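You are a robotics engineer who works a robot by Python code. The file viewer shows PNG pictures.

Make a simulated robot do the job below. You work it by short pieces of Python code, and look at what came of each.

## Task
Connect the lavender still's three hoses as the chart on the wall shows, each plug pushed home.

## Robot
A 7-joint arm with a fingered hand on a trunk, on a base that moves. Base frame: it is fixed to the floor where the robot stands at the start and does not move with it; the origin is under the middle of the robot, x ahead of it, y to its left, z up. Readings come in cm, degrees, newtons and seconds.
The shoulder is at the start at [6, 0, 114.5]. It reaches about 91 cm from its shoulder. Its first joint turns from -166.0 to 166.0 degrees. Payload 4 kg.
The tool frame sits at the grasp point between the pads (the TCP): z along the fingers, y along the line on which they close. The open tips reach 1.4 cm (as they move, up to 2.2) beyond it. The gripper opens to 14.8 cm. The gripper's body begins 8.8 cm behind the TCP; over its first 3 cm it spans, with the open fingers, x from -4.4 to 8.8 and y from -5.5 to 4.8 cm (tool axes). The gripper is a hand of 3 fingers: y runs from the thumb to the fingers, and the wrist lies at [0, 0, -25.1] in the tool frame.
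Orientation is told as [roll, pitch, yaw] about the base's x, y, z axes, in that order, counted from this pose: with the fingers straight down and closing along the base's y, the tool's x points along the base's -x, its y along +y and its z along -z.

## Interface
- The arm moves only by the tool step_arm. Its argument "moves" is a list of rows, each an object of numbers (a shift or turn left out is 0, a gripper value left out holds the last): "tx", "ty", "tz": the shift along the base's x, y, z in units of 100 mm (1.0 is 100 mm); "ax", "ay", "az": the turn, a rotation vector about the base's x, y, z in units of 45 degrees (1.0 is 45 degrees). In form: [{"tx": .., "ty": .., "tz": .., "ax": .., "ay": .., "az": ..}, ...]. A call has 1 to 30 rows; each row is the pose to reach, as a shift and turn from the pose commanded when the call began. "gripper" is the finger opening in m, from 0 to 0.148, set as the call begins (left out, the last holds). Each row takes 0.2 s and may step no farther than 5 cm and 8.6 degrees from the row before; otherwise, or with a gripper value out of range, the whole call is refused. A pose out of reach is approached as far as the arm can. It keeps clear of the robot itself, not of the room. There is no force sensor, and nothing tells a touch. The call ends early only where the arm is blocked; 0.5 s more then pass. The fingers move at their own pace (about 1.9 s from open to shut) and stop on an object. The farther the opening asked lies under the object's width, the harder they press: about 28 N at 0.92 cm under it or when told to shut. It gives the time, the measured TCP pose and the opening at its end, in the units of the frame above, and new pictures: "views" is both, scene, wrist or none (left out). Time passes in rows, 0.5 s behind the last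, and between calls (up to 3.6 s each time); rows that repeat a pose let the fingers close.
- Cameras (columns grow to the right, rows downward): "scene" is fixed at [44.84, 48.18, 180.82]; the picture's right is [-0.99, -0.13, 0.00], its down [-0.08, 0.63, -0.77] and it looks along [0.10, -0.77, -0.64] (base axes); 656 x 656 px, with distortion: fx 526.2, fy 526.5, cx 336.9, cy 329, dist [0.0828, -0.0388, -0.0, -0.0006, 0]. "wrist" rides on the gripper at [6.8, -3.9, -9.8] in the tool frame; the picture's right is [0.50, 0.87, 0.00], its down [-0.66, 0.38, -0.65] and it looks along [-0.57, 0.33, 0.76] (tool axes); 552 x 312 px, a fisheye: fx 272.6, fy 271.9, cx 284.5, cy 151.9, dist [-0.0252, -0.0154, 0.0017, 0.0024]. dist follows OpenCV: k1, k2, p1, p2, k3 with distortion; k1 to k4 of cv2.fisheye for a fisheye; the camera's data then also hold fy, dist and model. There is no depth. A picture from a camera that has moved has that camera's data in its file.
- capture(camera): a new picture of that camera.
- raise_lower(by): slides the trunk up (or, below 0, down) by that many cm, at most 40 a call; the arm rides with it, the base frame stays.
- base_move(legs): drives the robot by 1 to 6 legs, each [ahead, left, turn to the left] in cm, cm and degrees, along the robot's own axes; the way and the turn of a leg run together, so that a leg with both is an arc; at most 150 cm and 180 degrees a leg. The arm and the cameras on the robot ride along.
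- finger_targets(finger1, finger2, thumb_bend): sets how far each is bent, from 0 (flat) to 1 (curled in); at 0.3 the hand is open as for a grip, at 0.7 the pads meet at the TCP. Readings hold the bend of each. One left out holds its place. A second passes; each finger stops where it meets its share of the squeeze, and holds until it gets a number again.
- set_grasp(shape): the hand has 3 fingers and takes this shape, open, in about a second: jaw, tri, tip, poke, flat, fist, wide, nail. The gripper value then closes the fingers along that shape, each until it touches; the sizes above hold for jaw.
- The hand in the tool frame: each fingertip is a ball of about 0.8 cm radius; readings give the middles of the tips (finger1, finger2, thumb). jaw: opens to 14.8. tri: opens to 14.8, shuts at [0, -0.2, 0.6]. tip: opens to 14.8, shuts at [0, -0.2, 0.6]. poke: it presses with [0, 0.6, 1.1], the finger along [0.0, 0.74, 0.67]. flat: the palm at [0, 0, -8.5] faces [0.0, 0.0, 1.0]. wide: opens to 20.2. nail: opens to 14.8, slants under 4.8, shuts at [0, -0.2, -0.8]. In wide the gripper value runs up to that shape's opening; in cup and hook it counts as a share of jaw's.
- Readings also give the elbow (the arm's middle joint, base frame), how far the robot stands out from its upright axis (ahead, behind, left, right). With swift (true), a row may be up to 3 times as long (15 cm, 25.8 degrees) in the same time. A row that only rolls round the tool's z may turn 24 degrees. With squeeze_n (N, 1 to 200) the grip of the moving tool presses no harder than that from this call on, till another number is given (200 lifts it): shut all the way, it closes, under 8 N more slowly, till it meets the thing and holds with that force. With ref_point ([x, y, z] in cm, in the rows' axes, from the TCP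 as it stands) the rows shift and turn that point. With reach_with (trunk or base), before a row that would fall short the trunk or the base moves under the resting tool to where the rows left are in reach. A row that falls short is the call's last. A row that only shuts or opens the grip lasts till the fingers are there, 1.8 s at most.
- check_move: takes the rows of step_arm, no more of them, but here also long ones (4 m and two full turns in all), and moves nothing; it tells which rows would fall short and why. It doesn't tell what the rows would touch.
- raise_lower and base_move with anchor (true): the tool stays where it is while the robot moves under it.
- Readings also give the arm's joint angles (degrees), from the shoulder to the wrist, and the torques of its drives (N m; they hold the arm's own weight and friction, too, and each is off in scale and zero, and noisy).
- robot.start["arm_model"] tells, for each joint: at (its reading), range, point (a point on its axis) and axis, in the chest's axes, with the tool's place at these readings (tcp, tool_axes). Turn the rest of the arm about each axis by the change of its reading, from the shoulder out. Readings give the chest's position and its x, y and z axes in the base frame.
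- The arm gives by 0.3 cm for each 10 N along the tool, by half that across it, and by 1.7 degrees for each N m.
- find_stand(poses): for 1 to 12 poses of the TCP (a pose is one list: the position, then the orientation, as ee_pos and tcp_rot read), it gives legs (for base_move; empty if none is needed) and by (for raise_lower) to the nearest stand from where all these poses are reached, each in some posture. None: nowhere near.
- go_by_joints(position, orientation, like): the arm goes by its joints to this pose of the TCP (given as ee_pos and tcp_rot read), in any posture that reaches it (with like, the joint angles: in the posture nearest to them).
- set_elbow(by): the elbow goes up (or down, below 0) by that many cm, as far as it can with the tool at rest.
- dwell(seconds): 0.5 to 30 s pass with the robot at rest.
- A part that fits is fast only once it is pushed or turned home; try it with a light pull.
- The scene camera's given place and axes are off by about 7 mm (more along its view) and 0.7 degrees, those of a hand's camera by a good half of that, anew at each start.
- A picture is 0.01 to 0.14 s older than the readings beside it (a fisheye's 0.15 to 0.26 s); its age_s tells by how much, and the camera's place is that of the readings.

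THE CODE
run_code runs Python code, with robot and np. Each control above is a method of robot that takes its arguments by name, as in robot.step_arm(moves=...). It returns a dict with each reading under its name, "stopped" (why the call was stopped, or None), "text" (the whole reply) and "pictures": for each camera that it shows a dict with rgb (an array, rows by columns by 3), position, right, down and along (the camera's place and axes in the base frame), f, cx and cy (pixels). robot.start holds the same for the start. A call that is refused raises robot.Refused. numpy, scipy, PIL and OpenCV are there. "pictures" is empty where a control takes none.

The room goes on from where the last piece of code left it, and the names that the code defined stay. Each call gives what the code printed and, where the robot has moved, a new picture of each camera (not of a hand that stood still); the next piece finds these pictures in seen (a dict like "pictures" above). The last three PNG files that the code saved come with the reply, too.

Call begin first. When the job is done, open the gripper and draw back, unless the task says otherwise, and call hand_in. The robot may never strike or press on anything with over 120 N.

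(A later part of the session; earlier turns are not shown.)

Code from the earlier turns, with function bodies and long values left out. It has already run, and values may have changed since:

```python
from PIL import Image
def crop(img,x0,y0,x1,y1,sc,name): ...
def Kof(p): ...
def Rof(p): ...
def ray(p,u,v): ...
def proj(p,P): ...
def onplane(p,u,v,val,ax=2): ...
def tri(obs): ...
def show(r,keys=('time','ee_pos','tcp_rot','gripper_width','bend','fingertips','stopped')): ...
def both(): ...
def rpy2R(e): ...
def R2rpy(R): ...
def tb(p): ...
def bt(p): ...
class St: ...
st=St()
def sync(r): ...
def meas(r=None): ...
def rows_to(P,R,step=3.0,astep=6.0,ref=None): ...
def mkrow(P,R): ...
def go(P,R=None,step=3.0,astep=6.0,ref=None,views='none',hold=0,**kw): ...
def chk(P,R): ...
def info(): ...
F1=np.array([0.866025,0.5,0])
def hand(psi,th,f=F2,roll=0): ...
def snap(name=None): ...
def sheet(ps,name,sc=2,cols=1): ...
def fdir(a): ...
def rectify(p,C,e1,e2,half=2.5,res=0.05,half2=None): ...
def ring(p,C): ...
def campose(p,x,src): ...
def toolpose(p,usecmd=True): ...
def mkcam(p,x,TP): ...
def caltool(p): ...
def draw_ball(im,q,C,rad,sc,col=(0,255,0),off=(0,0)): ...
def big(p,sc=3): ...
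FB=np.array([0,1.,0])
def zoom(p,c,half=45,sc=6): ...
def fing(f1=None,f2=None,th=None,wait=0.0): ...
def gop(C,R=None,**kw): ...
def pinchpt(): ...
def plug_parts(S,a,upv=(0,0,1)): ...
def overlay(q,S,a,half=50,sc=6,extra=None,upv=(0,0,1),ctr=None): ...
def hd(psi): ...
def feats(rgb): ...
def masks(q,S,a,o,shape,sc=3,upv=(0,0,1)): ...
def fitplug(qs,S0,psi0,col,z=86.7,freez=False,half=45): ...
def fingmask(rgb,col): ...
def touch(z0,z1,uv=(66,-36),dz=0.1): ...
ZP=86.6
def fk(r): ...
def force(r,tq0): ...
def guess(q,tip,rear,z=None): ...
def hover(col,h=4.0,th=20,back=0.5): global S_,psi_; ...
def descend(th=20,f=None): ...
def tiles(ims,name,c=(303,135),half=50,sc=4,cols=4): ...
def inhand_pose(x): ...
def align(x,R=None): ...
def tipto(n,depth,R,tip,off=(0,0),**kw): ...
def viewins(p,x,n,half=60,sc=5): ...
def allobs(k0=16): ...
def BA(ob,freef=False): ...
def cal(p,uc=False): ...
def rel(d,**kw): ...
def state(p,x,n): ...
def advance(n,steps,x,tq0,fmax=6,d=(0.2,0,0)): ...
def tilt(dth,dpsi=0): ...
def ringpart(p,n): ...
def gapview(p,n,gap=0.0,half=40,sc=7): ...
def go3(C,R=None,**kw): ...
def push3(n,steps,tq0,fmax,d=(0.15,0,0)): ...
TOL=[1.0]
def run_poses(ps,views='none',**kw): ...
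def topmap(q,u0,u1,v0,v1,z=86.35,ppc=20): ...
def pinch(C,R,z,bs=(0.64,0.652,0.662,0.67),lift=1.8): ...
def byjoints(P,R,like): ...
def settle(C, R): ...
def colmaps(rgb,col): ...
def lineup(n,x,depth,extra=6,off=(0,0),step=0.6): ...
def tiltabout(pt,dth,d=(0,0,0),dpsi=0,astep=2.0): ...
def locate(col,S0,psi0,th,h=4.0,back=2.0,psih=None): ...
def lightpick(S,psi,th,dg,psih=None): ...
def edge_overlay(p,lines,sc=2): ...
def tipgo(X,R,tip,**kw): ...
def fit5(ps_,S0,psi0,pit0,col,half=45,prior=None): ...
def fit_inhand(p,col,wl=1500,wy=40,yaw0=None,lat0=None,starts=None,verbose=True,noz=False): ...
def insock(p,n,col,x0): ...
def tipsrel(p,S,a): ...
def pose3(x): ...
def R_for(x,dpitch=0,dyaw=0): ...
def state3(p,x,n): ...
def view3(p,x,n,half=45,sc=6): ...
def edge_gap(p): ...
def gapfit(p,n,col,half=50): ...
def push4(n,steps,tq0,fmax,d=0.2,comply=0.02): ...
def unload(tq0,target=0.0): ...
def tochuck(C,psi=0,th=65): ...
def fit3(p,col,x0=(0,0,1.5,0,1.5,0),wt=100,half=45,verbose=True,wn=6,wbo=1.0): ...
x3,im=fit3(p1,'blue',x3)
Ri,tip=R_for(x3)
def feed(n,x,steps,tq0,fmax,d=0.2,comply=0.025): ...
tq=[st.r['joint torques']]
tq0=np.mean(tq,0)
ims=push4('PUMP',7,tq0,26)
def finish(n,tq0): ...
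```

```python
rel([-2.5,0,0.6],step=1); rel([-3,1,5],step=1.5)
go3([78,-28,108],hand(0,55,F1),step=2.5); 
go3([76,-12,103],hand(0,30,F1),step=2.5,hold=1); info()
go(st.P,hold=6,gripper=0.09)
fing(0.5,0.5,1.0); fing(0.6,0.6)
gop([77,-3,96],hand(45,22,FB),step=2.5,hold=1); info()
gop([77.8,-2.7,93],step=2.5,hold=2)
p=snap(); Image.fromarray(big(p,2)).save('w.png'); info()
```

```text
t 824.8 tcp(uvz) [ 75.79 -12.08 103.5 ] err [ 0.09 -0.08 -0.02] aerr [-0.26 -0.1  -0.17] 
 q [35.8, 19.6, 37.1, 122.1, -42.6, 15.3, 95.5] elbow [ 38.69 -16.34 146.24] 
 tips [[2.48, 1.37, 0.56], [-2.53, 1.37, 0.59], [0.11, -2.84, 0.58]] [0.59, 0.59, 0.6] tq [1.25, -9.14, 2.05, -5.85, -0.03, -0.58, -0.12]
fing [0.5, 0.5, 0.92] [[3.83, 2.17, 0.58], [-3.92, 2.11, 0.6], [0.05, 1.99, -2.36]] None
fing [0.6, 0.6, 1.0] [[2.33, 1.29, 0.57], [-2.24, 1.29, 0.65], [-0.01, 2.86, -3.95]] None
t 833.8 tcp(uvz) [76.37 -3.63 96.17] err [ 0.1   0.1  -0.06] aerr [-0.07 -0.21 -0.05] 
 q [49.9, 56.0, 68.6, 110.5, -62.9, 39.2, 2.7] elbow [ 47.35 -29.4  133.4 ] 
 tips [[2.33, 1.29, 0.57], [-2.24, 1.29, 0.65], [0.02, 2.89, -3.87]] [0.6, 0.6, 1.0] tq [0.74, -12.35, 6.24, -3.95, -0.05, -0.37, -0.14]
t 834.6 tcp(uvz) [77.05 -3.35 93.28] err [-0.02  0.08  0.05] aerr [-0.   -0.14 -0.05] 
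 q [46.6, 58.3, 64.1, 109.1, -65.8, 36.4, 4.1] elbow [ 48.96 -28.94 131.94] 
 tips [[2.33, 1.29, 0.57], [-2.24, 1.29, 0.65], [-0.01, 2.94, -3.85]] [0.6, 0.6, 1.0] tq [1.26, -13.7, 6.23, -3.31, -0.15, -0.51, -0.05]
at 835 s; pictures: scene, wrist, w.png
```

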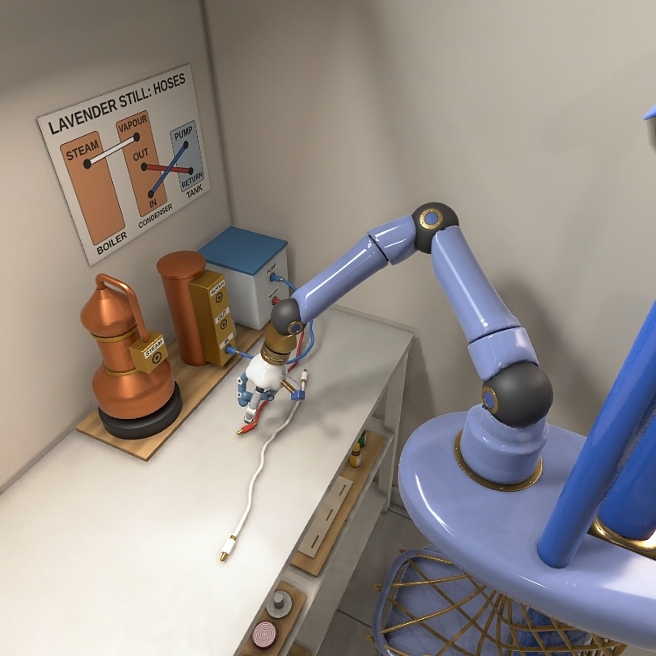

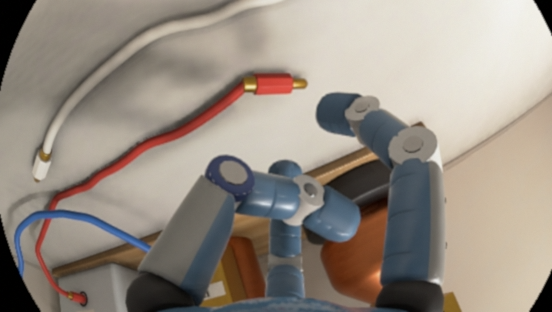

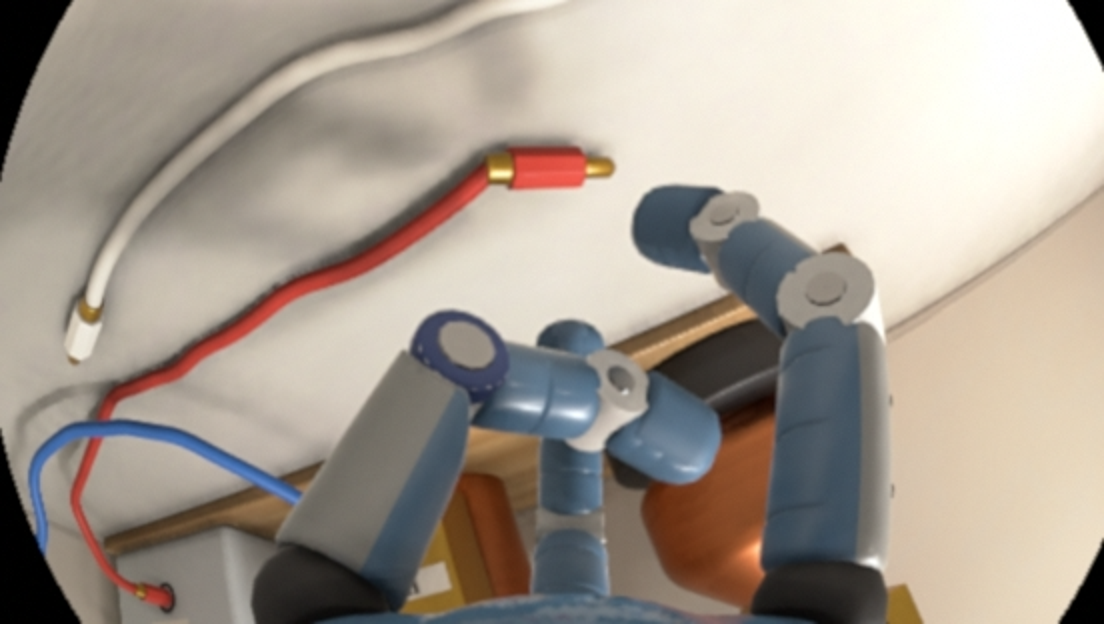

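```python
q=cal(p); S0,psi0=guess(q,(305,84),(250,84)); S,psi=fitplug([q],S0,psi0,'red',ZP); print(S0,psi0,S,psi)
S,psi,im=locate('red',S,psi,22,h=3.5,back=1.4); Image.fromarray(im).save('f.png')
C,z0,ims=lightpick(S,psi,22,1.8)
tiles(ims,'t.png')
```

```text
[79.43 -1.17 86.6 ] 61.954021011973886 [79.3  -1.29 86.6 ] 62.68352480807553
plug [79.47 -1.33 86.6 ] 62.46458587215162 q [46.6, 69.2, 66.9, 100.4, -62.7, 44.0, -22.4] err [ 0.11 -0.05 -0.02]
fing [0.63, 0.63, 1.0] [[1.75, 1.06, 0.59], [-1.77, 1.05, 0.64], [-0.03, 2.93, -3.88]] None
[(87.3, 0.4), (87.23, 0.4), (87.16, 0.3), (87.09, 0.4), (87.02, 0.6), (86.95, 1.9), (86.88, 5.9)] 87.07657566840246
fing [0.65, 0.65, 1.0] [[1.54, 0.9, 0.62], [-1.44, 0.97, 0.58], [-0.02, 2.88, -3.77]] None
fing [0.66, 0.66, 1.0] [[1.35, 0.75, 0.64], [-1.39, 0.59, 0.59], [0.02, 2.9, -3.97]] None
[[1.35, 0.75, 0.64], [-1.39, 0.59, 0.59], [0.02, 2.9, -3.97]]
at 850 s; pictures: scene, wrist, f.png, t.png
```

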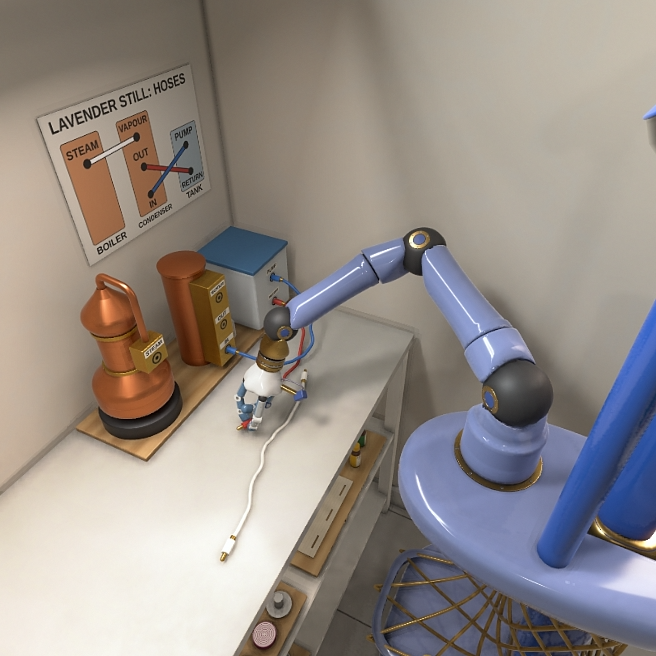

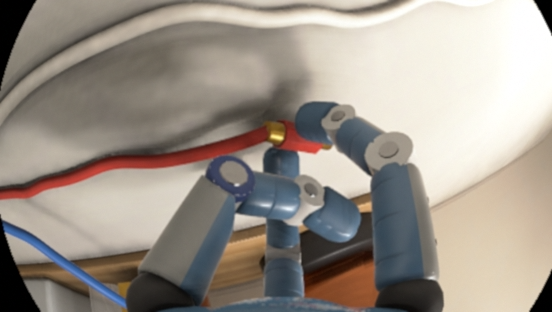

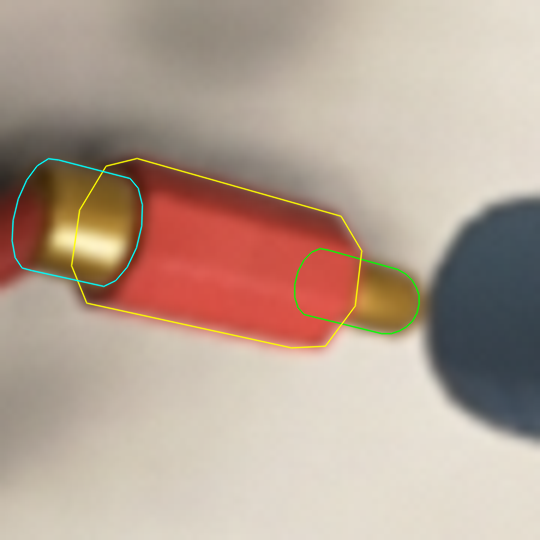

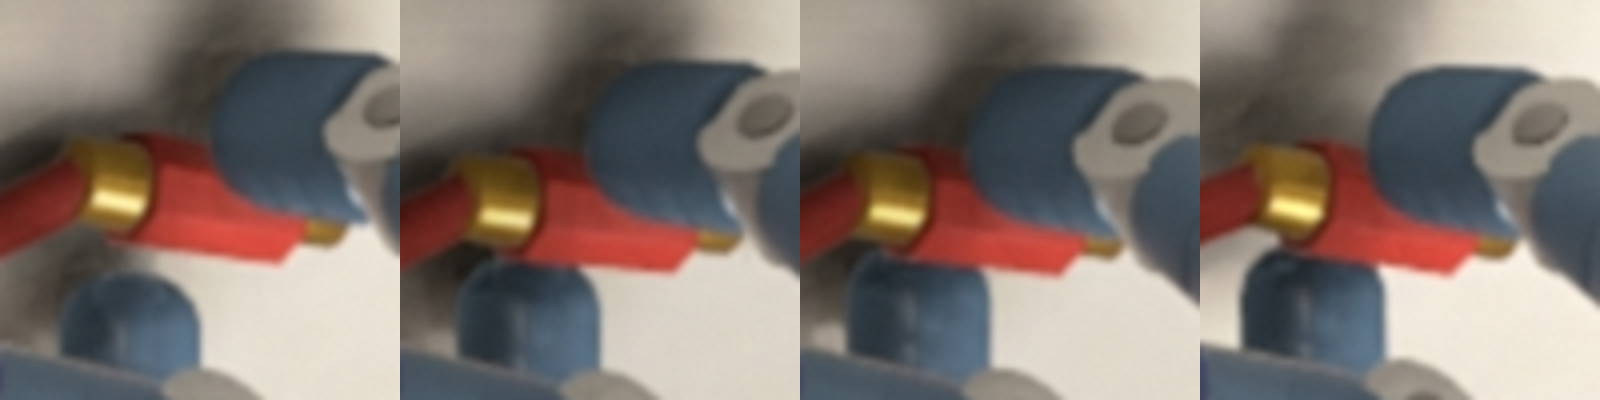

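```python
ims=[]
gop([78.5,-4,89.5],hand(50,22,FB),step=1); ims.append(snap())
gop([79,-9,89.8],hand(25,22,FB),step=1.2,astep=4); ims.append(snap())
gop([83,-9,89.8],hand(15,22,FB),step=1.2,astep=4); ims.append(snap())
gop([88,-8,89.6],hand(12,22,FB),step=1.0,hold=1); p=snap(); ims.append(p); print(st.r['fingertips']); info()
sheet(ims,'t.png',1,2)
x,im=fit_inhand(p,'red'); Image.fromarray(im).save('f.png')
```

```text
[[1.35, 0.75, 0.64], [-1.39, 0.59, 0.59], [0.05, 2.88, -3.89]]
t 856.1 tcp(uvz) [86.88 -8.2  89.74] err [-0.11  0.01 -0.09] aerr [ 0.28 -0.35  0.05] 
 q [33.2, 61.5, 50.2, 90.9, -70.8, 35.6, 35.4] elbow [ 53.48 -24.25 129.9 ] 
 tips [[1.35, 0.75, 0.64], [-1.39, 0.59, 0.59], [0.05, 2.88, -3.89]] [0.66, 0.66, 1.0] tq [1.17, -16.57, 5.48, -4.0, -0.26, -0.47, -0.07]
inhand [-0.05  1.37 -0.5  -2.87 21.14 42.82] yaw0 -3.5 tip [-0.18  3.23  2.05] axis-mid [-0.02 -0.15  0.39] behind shoulder 1.55 cost 82.0 81.4
at 856 s; pictures: scene, wrist, t.png, f.png
```

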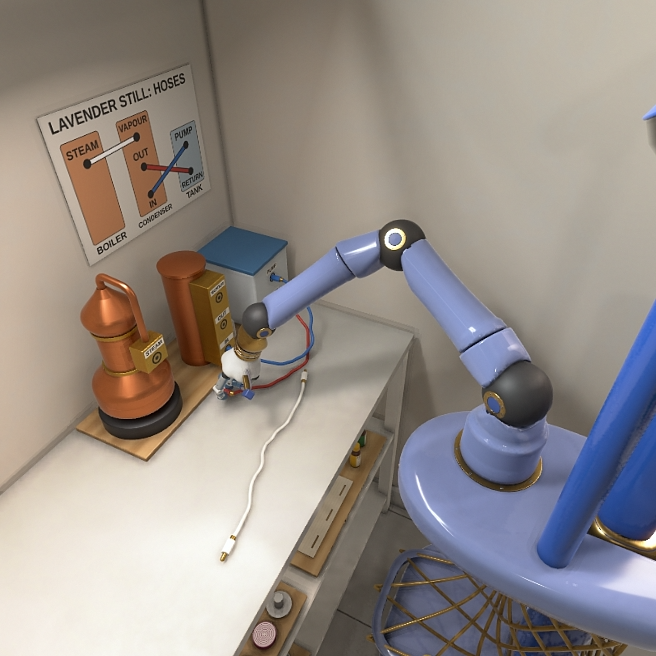

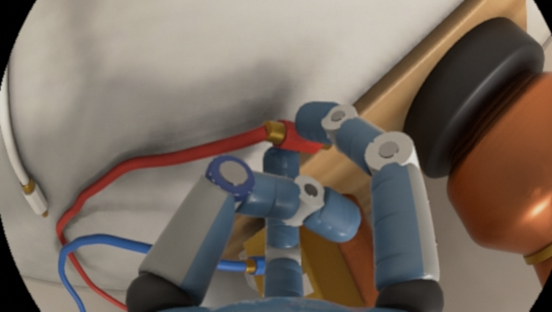

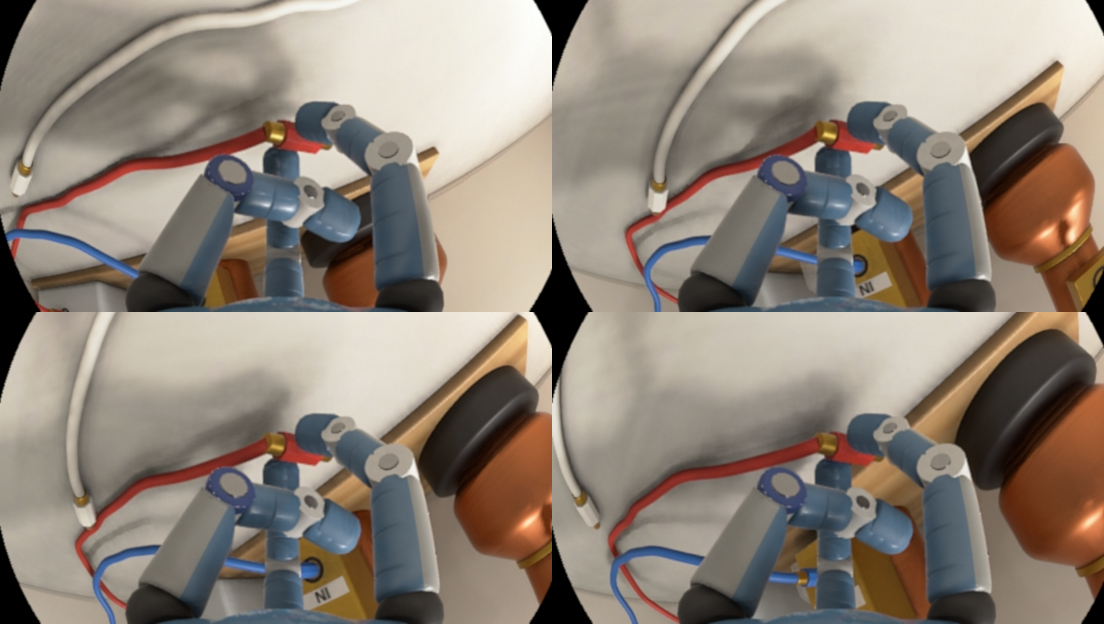

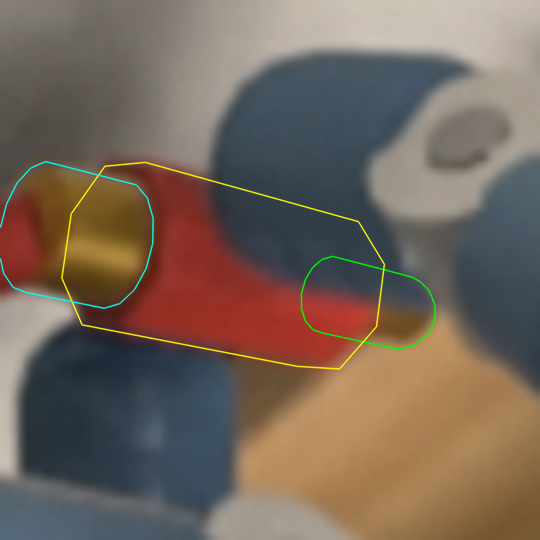

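```python
def boardedge(p,pxs):
    q=cal(p)
    for px in pxs: print('edge',tb(onplane(q,*px,87.6)),'foot',tb(onplane(q,*px,86.1)))
Image.fromarray(big(p,3)).save('w.png')
S_,a_,_=inhand_pose(x)
Rp=hand(14,25,FB); print(np.degrees(tb(Rp@a_)))
tipgo([92.0,-7.3,89.3],Rp,S_,step=0.8,astep=3)
tipgo([93.25,-7,89.1],Rp,S_,step=0.6,hold=1); tq=[st.r['joint torques']]; ims=[snap()]
tipgo([93.25,-7,88.85],Rp,S_,hold=1); tq.append(st.r['joint torques']); tq0=np.mean(tq,0); ims.append(snap())
for z in (88.65,88.5,88.4):
    tipgo([93.25,-7,z],Rp,S_,hold=1); F=force(st.r,tq0); p=snap(); ims.append(p); P,R=toolpose(p,False)
    print(z,F.round(1),tb(P+R@S_),tb(P+R@p['tips'][:2].mean(0)))
    if F[2]>1.5: break
tiles(ims,'t.png',c=(303,140),half=50,sc=4,cols=5)
```

```text
[56.09 11.03  3.85]
88.65 [ 0.5  0.  -0.4] [93.29 -6.93 88.53] [91.73 -7.21 88.84]
88.5 [ 0.4 -0.  -0.2] [93.27 -6.93 88.43] [91.72 -7.21 88.74]
88.4 [ 0.   0.2 -0. ] [93.28 -6.88 88.26] [91.73 -7.16 88.57]
at 861 s; pictures: scene, wrist, w.png, t.png
```

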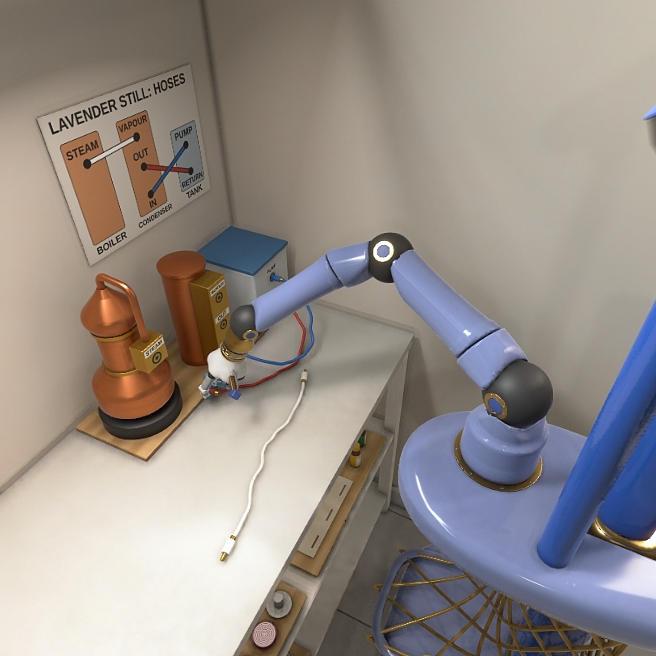

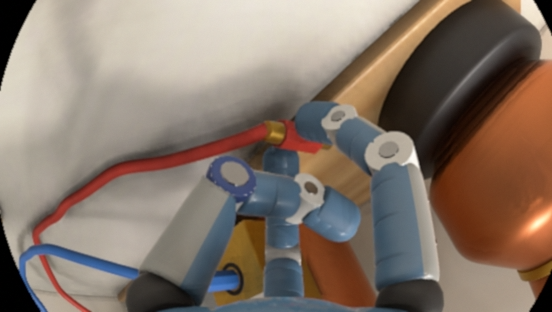

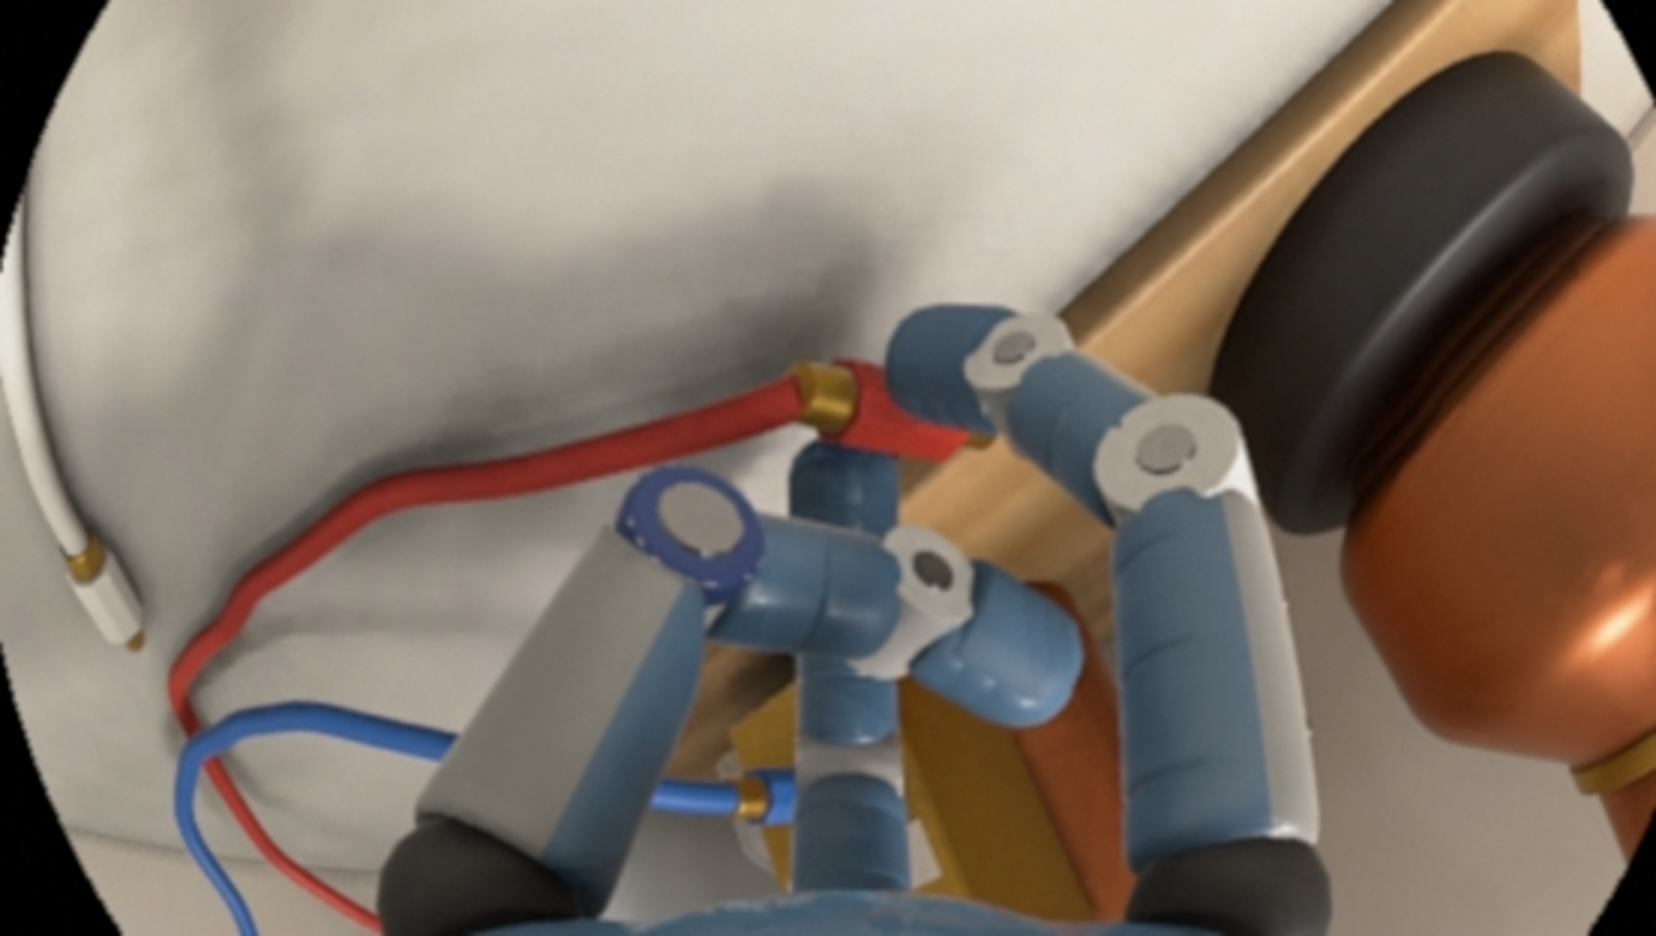

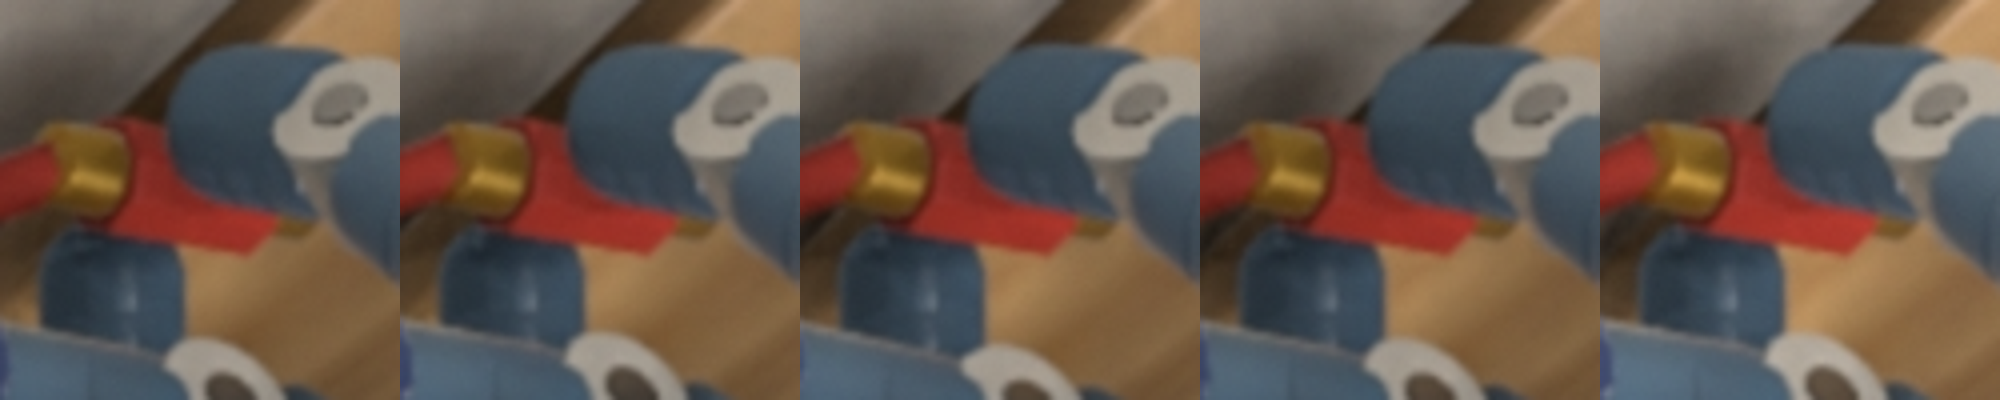

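```python
ims=[]
for z in (88.3,88.2,88.1):
    tipgo([93.25,-7,z],Rp,S_,hold=1); F=force(st.r,tq0); p=snap(); ims.append(p); P,R=toolpose(p,False)
    print(z,F.round(1),tb(P+R@S_),tb(P+R@p['tips'][:2].mean(0)))
    if F[2]>0.8: break
for b in (0.65,0.635,0.6):
    fing(b,b); ims.append(snap())
tiles(ims,'t.png',c=(303,140),half=50,sc=4,cols=3)
pa=snap()
rel([-0.8,0,2.5],step=0.7,hold=2); pb=snap()
gop([88,-7.5,93],hand(-15,22,FB),step=1.5,hold=2); pc=snap()
gop([88,-9,92],hand(20,40,FB),step=1.5,hold=2); pd_=snap()
S5,a5,im=fit5([pa,pb,pc,pd_],[93.2,-7,88.2],11,5,'red'); Image.fromarray(im).save('f.png')
Image.fromarray(big(pc,2)).save('w.png')
```

```text
88.3 [0.  0.1 0.3] [93.31 -6.98 88.21] [91.76 -7.26 88.52]
88.2 [-0.7 -0.1  1.3] [93.29 -6.97 88.18] [91.68 -7.23 88.44]
fing [0.65, 0.65, 1.0] [[1.6, 0.95, 0.58], [-1.5, 0.75, 0.6], [0.0, 2.96, -3.86]] None
fing [0.63, 0.63, 1.0] [[1.92, 1.08, 0.61], [-1.81, 1.05, 0.62], [0.0, 2.96, -3.86]] None
fing [0.6, 0.6, 1.0] [[2.32, 1.36, 0.64], [-2.27, 1.29, 0.64], [0.0, 2.96, -3.86]] None
fit5 [92.61 -6.74 87.53] [ 7.87 17.91] ferrule end [89.45 -7.18 86.5 ] 813
at 871 s; pictures: scene, wrist, t.png, f.png, w.png
```

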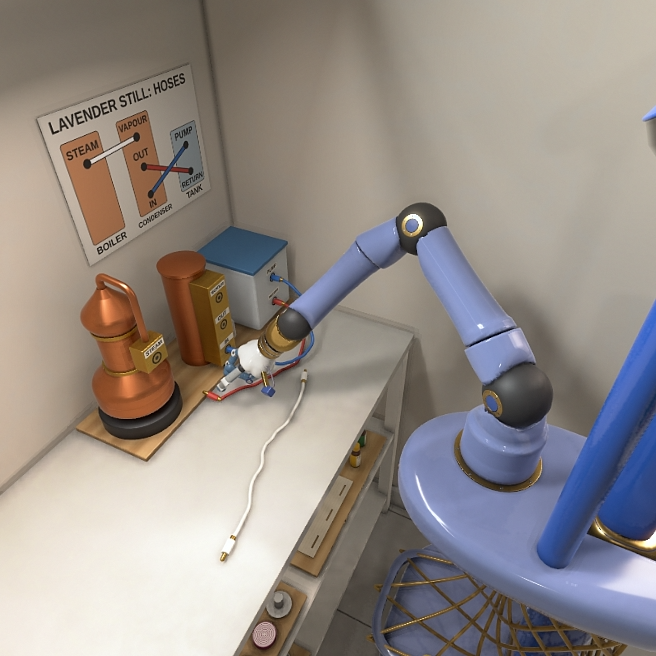

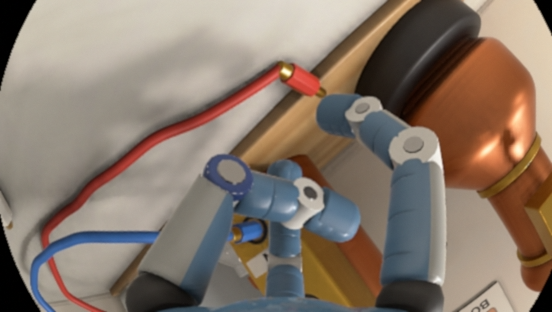

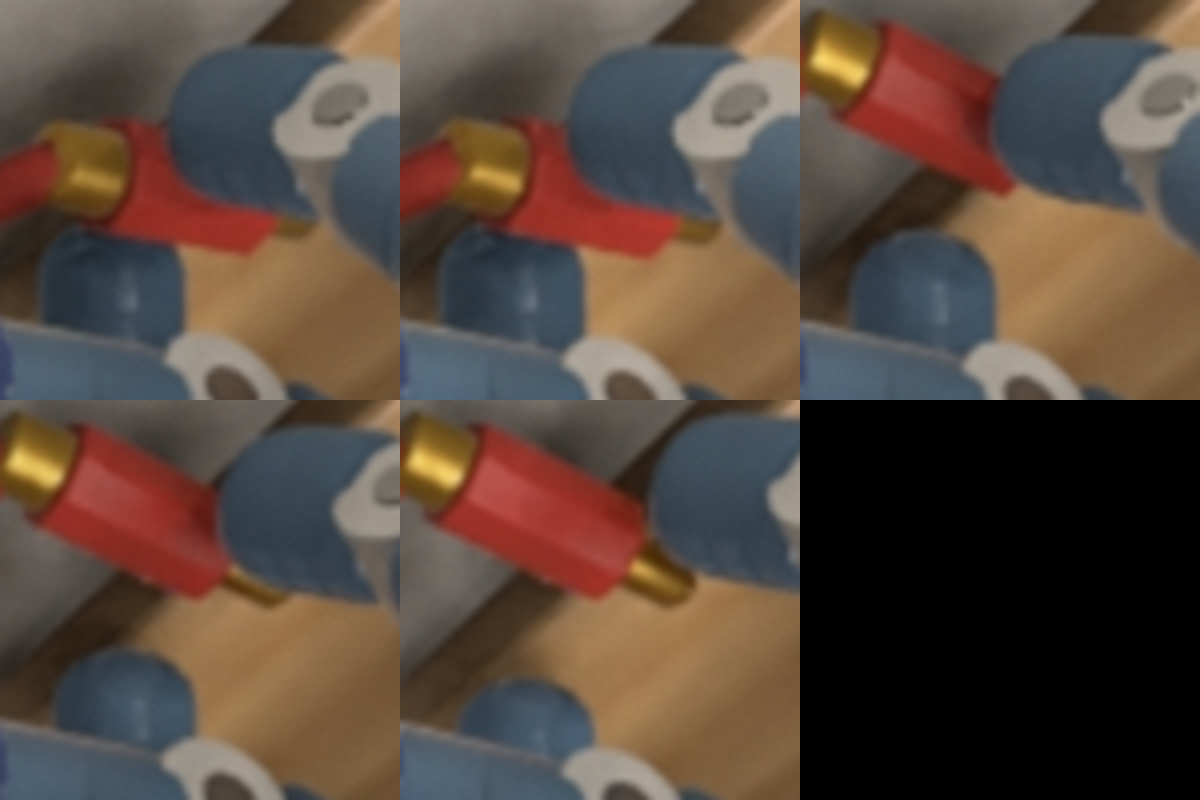

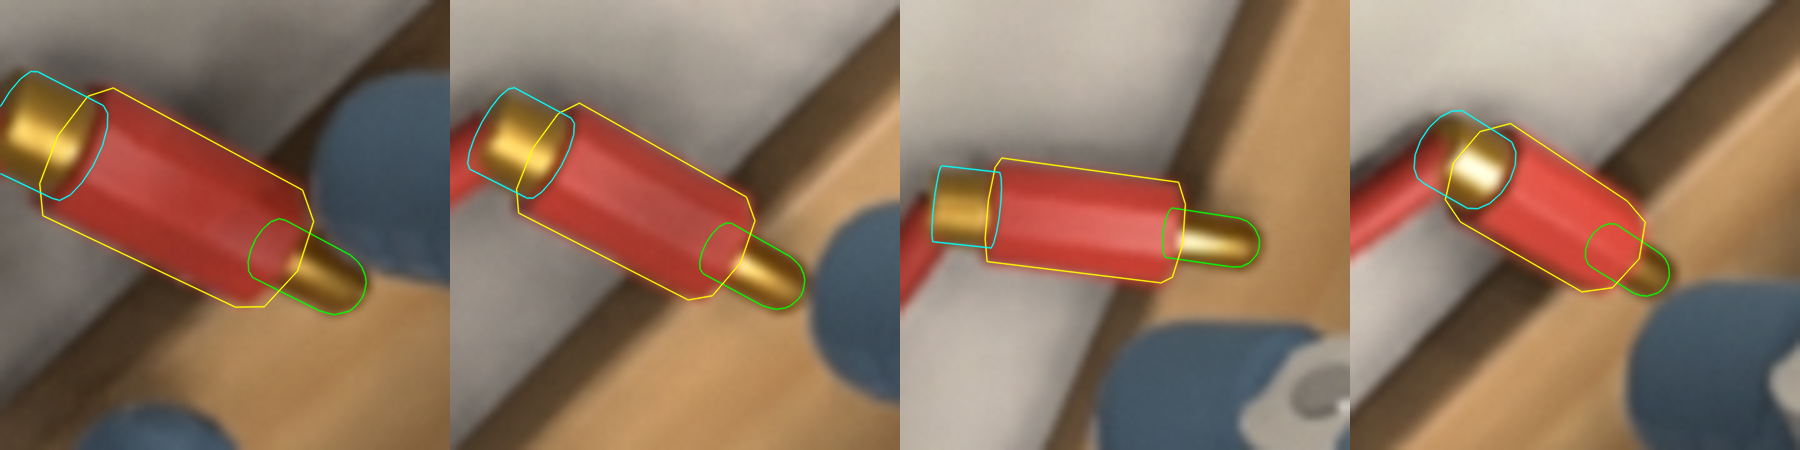

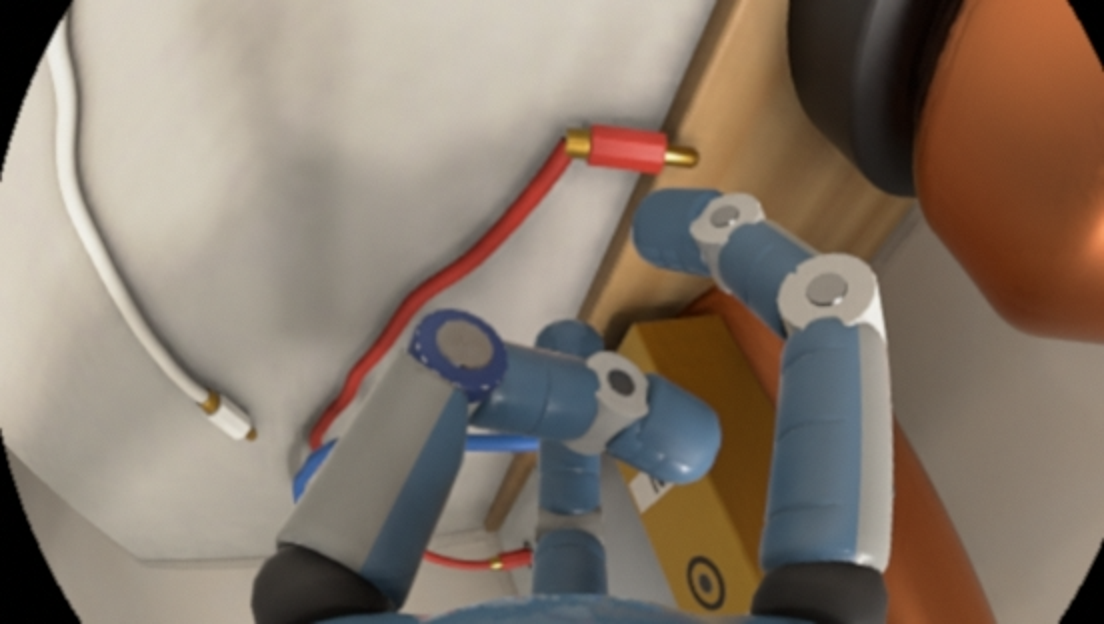

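```python
gop([81,-8,100],hand(10,30,FB),step=2)
tochuck([83,-8,97],15,64)
R3=hand(15,64,F1)
Cc=S5-1.65*a5+[0,0,0.55]; print(Cc)
go3(Cc+[-2.0,-0.5,4],R3,step=1.5,hold=2)
go3(Cc+[-0.8,-0.2,2.2],R3,step=0.8,hold=2); pe=snap(); info()
go3(Cc+[0,0,1.3],R3,step=0.5,hold=2); pf=snap(); tq0=np.array(st.r['joint torques'])
S6,a6,im=fit5([pb,pc,pe,pf],S5,8,18,'red'); Image.fromarray(im).save('f.png'); tipsrel(pf,S6,a6)
Image.fromarray(big(pf,2)).save('w.png')
```

```text
fing [0.5, 0.5, 1.0] [[3.85, 2.26, 0.6], [-3.82, 2.24, 0.63], [-0.02, 2.87, -3.88]] None
fing [0.5, 0.5, 0.61] [[3.85, 2.26, 0.6], [-3.82, 2.24, 0.63], [0.0, -1.37, -0.29]] None
t 880.8 tcp(uvz) [82.5  -8.21 97.19] err [ 0.02 -0.07 -0.07] aerr [-0.05  0.17 -0.08] 
 q [12.1, 40.0, 5.5, 127.8, -24.0, -51.2, 61.9] elbow [ 50.12 -14.49 139.01] 
 tips [[1.82, 1.03, 0.63], [-1.89, 1.13, 0.66], [-0.03, -2.19, 0.59]] [0.62, 0.62, 0.62] tq [1.25, -13.07, 0.96, -3.28, -0.08, -1.05, -0.09]
[91.05 -6.96 87.58]
t 883.8 tcp(uvz) [89.82 -7.27 89.97] err [ 0.09  0.02 -0.07] aerr [-0.22  0.03 -0.11] 
 q [8.8, 56.4, 4.8, 108.5, -22.7, -48.3, 62.2] elbow [ 55.82 -13.66 131.16] 
 tips [[1.82, 1.03, 0.63], [-1.89, 1.13, 0.66], [-0.03, -2.19, 0.59]] [0.62, 0.62, 0.62] tq [1.3, -16.04, 1.22, -3.94, -0.09, -0.95, -0.05]
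fit5 [92.58 -6.64 87.71] [12.91 26.55] ferrule end [89.66 -7.31 86.22] 619
  tip [92.04 -6.62 90.67] along,left,up [0.85 0.14 2.88] r 2.89
  tip [91.22 -8.86 87.82] along,left,up [-1.58 -1.85  0.91] r 2.07
  tip [90.15 -5.2  87.8 ] along,left,up [-1.79  1.94  0.99] r 2.18
at 885 s; pictures: scene, wrist, f.png, w.png
```

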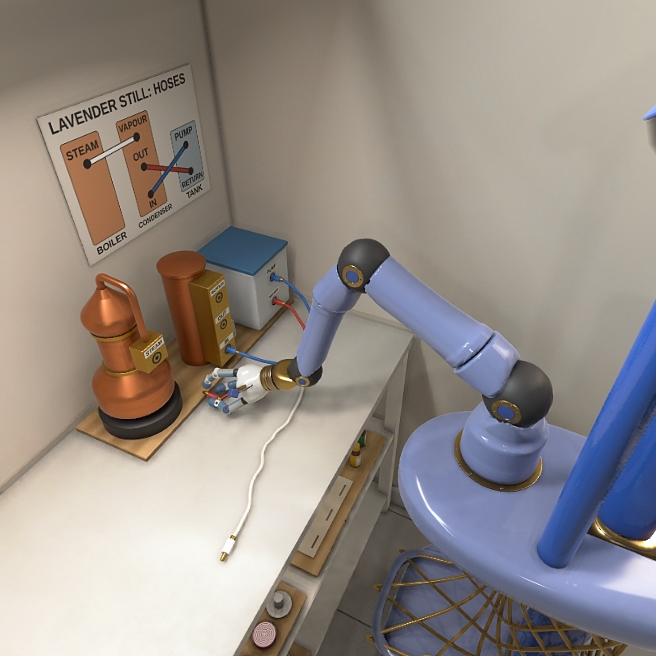

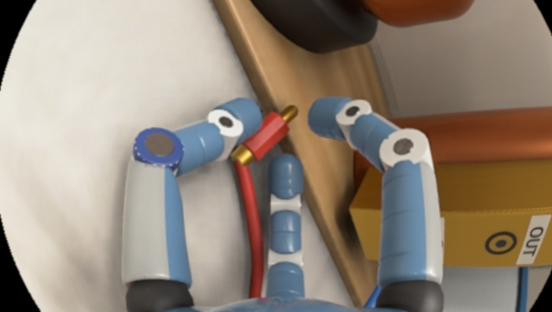

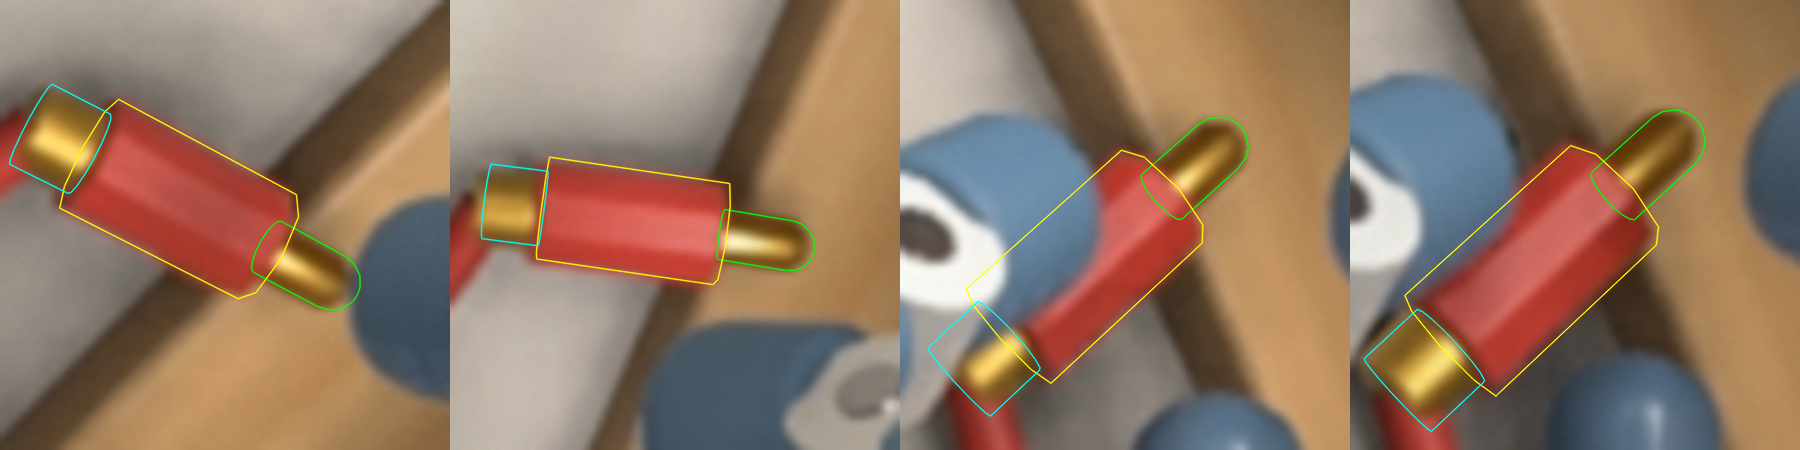

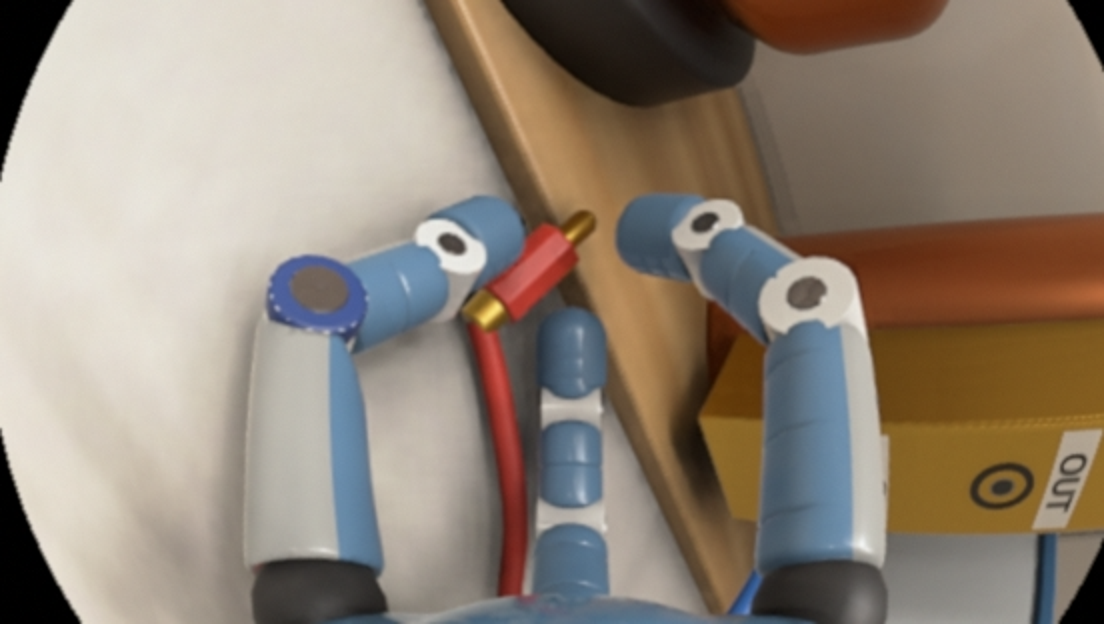

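```python
S6,a6,im=fit5([pa,pb,pc,pd_,pe,pf],S6,11,23,'red')
R3=hand(14,66,F1)
Cc=np.array([90.95,-6.98,87.7])
go3(Cc+[0,0,1.0],R3,step=0.5,hold=1); go(st.P,hold=2,gripper=0.024); tq0=np.array(st.r['joint torques']); ims=[snap()]
for dz in (0.6,0.35,0.15,0.0,-0.1,-0.2,-0.3):
    go3(Cc+[0,0,dz],step=0.3,hold=1); ims.append(snap()); F=force(st.r,tq0); print(dz,F.round(1),tb(meas()[0]-st.P))
    if F[2]>3: break
tipsrel(ims[-1],S6,a6)
tiles(ims[-3:],'t.png',c=(280,140),half=60,sc=5,cols=3)
```

```text
fit5 [92.56 -6.65 87.67] [12.36 24.74] ferrule end [89.59 -7.3  86.27] 1018
0.6 [-1.4  0.1  1.7] [-0.07  0.06 -0.04]
0.35 [-0.5 -0.   2.6] [ 0.01  0.   -0.09]
0.15 [-0.8  0.6  5. ] [-0.03  0.04  0.08]
  tip [91.8  -6.77 89.79] along,left,up [0.19 0.05 2.25] r 2.25
  tip [91.02 -8.66 87.33] along,left,up [-1.9  -1.63  0.51] r 1.71
  tip [90.25 -5.41 87.06] along,left,up [-2.07  1.71  0.29] r 1.73
at 889 s; pictures: scene, wrist, t.png
```

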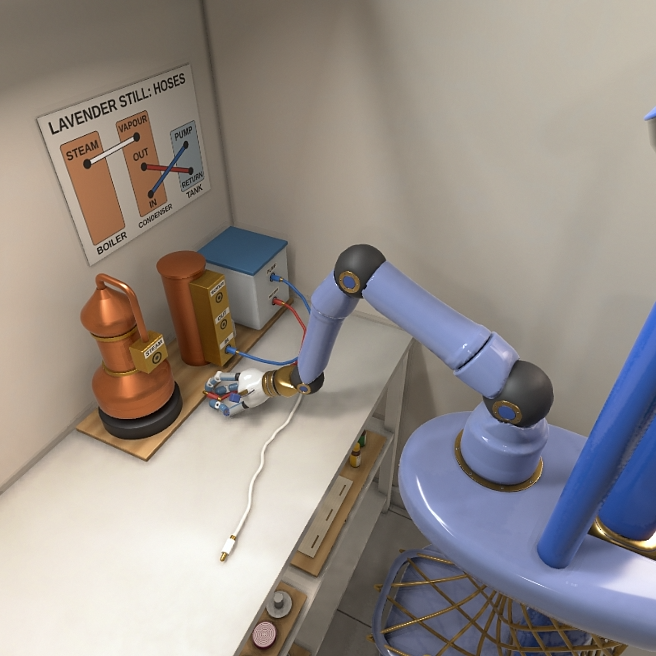

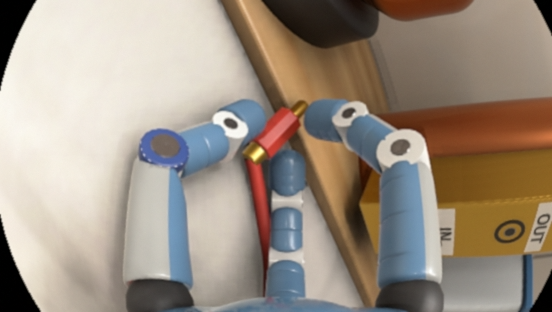

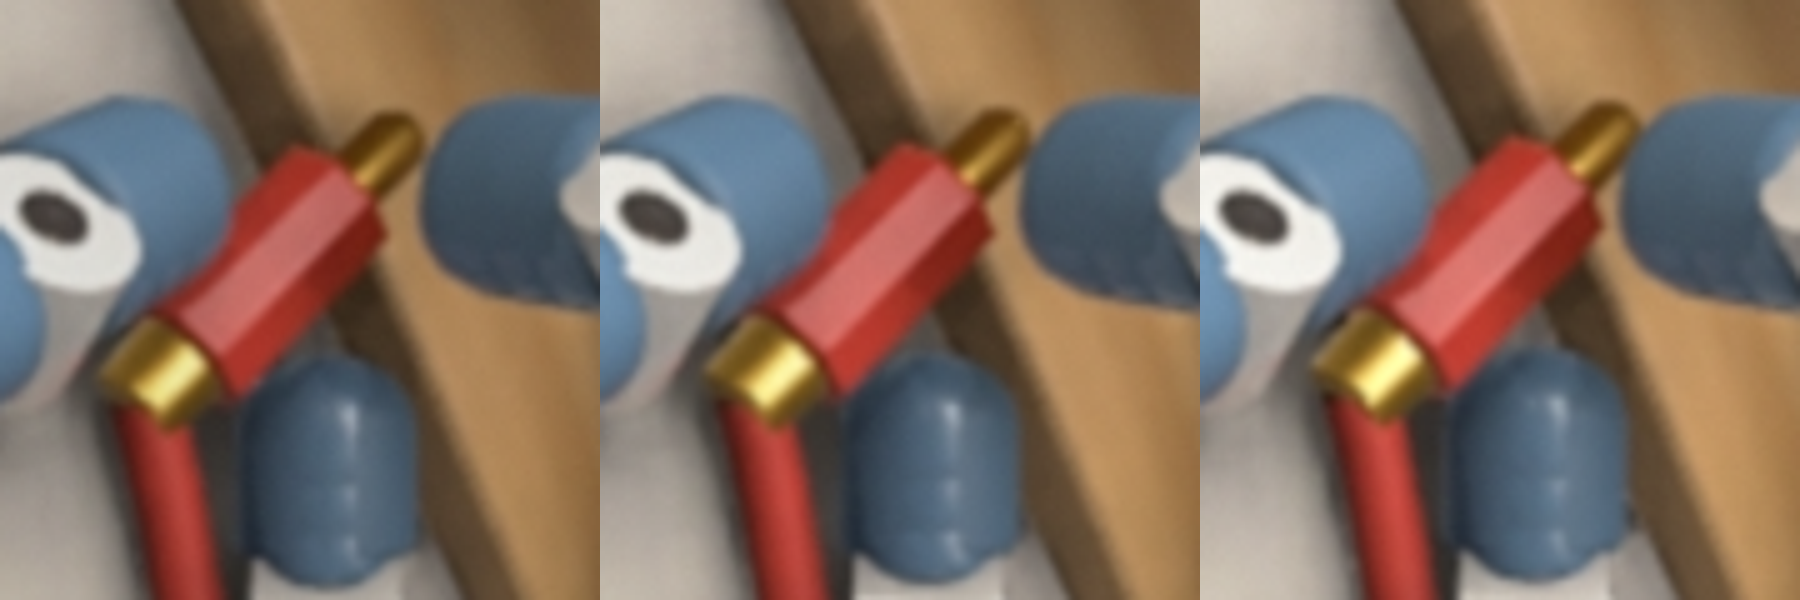

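```python
ims=[]
rel([0.05,0,-0.08],hold=1); print(force(st.r,tq0).round(1))
for g in (0.020,0.016,0.012):
    go(st.P,hold=3,gripper=g); ims.append(snap()); print(g,st.r['fingertips'],st.r['gripper_width'],st.r['bend'],force(st.r,tq0).round(1))
tiles(ims,'t.png',c=(280,140),half=60,sc=5,cols=3)
```

```text
[-3.   1.1  7.4]
0.02 [[0.96, 0.55, 0.37], [-1.07, 1.04, 0.36], [0.0, -1.62, 0.51]] 1.82 [0.69, 0.68, 0.65] [-0.6 -1.4  3.3]
0.016 [[0.96, 0.55, 0.37], [-0.92, 1.04, 0.49], [0.1, -1.47, 0.64]] 1.55 [0.69, 0.68, 0.66] [-1.  -0.6  4. ]
0.012 [[0.96, 0.52, 0.4], [-0.87, 0.98, 0.52], [0.1, -1.47, 0.64]] 1.21 [0.7, 0.68, 0.67] [-2.4 -0.8  4.3]
at 894 s; pictures: scene, wrist, t.png
```

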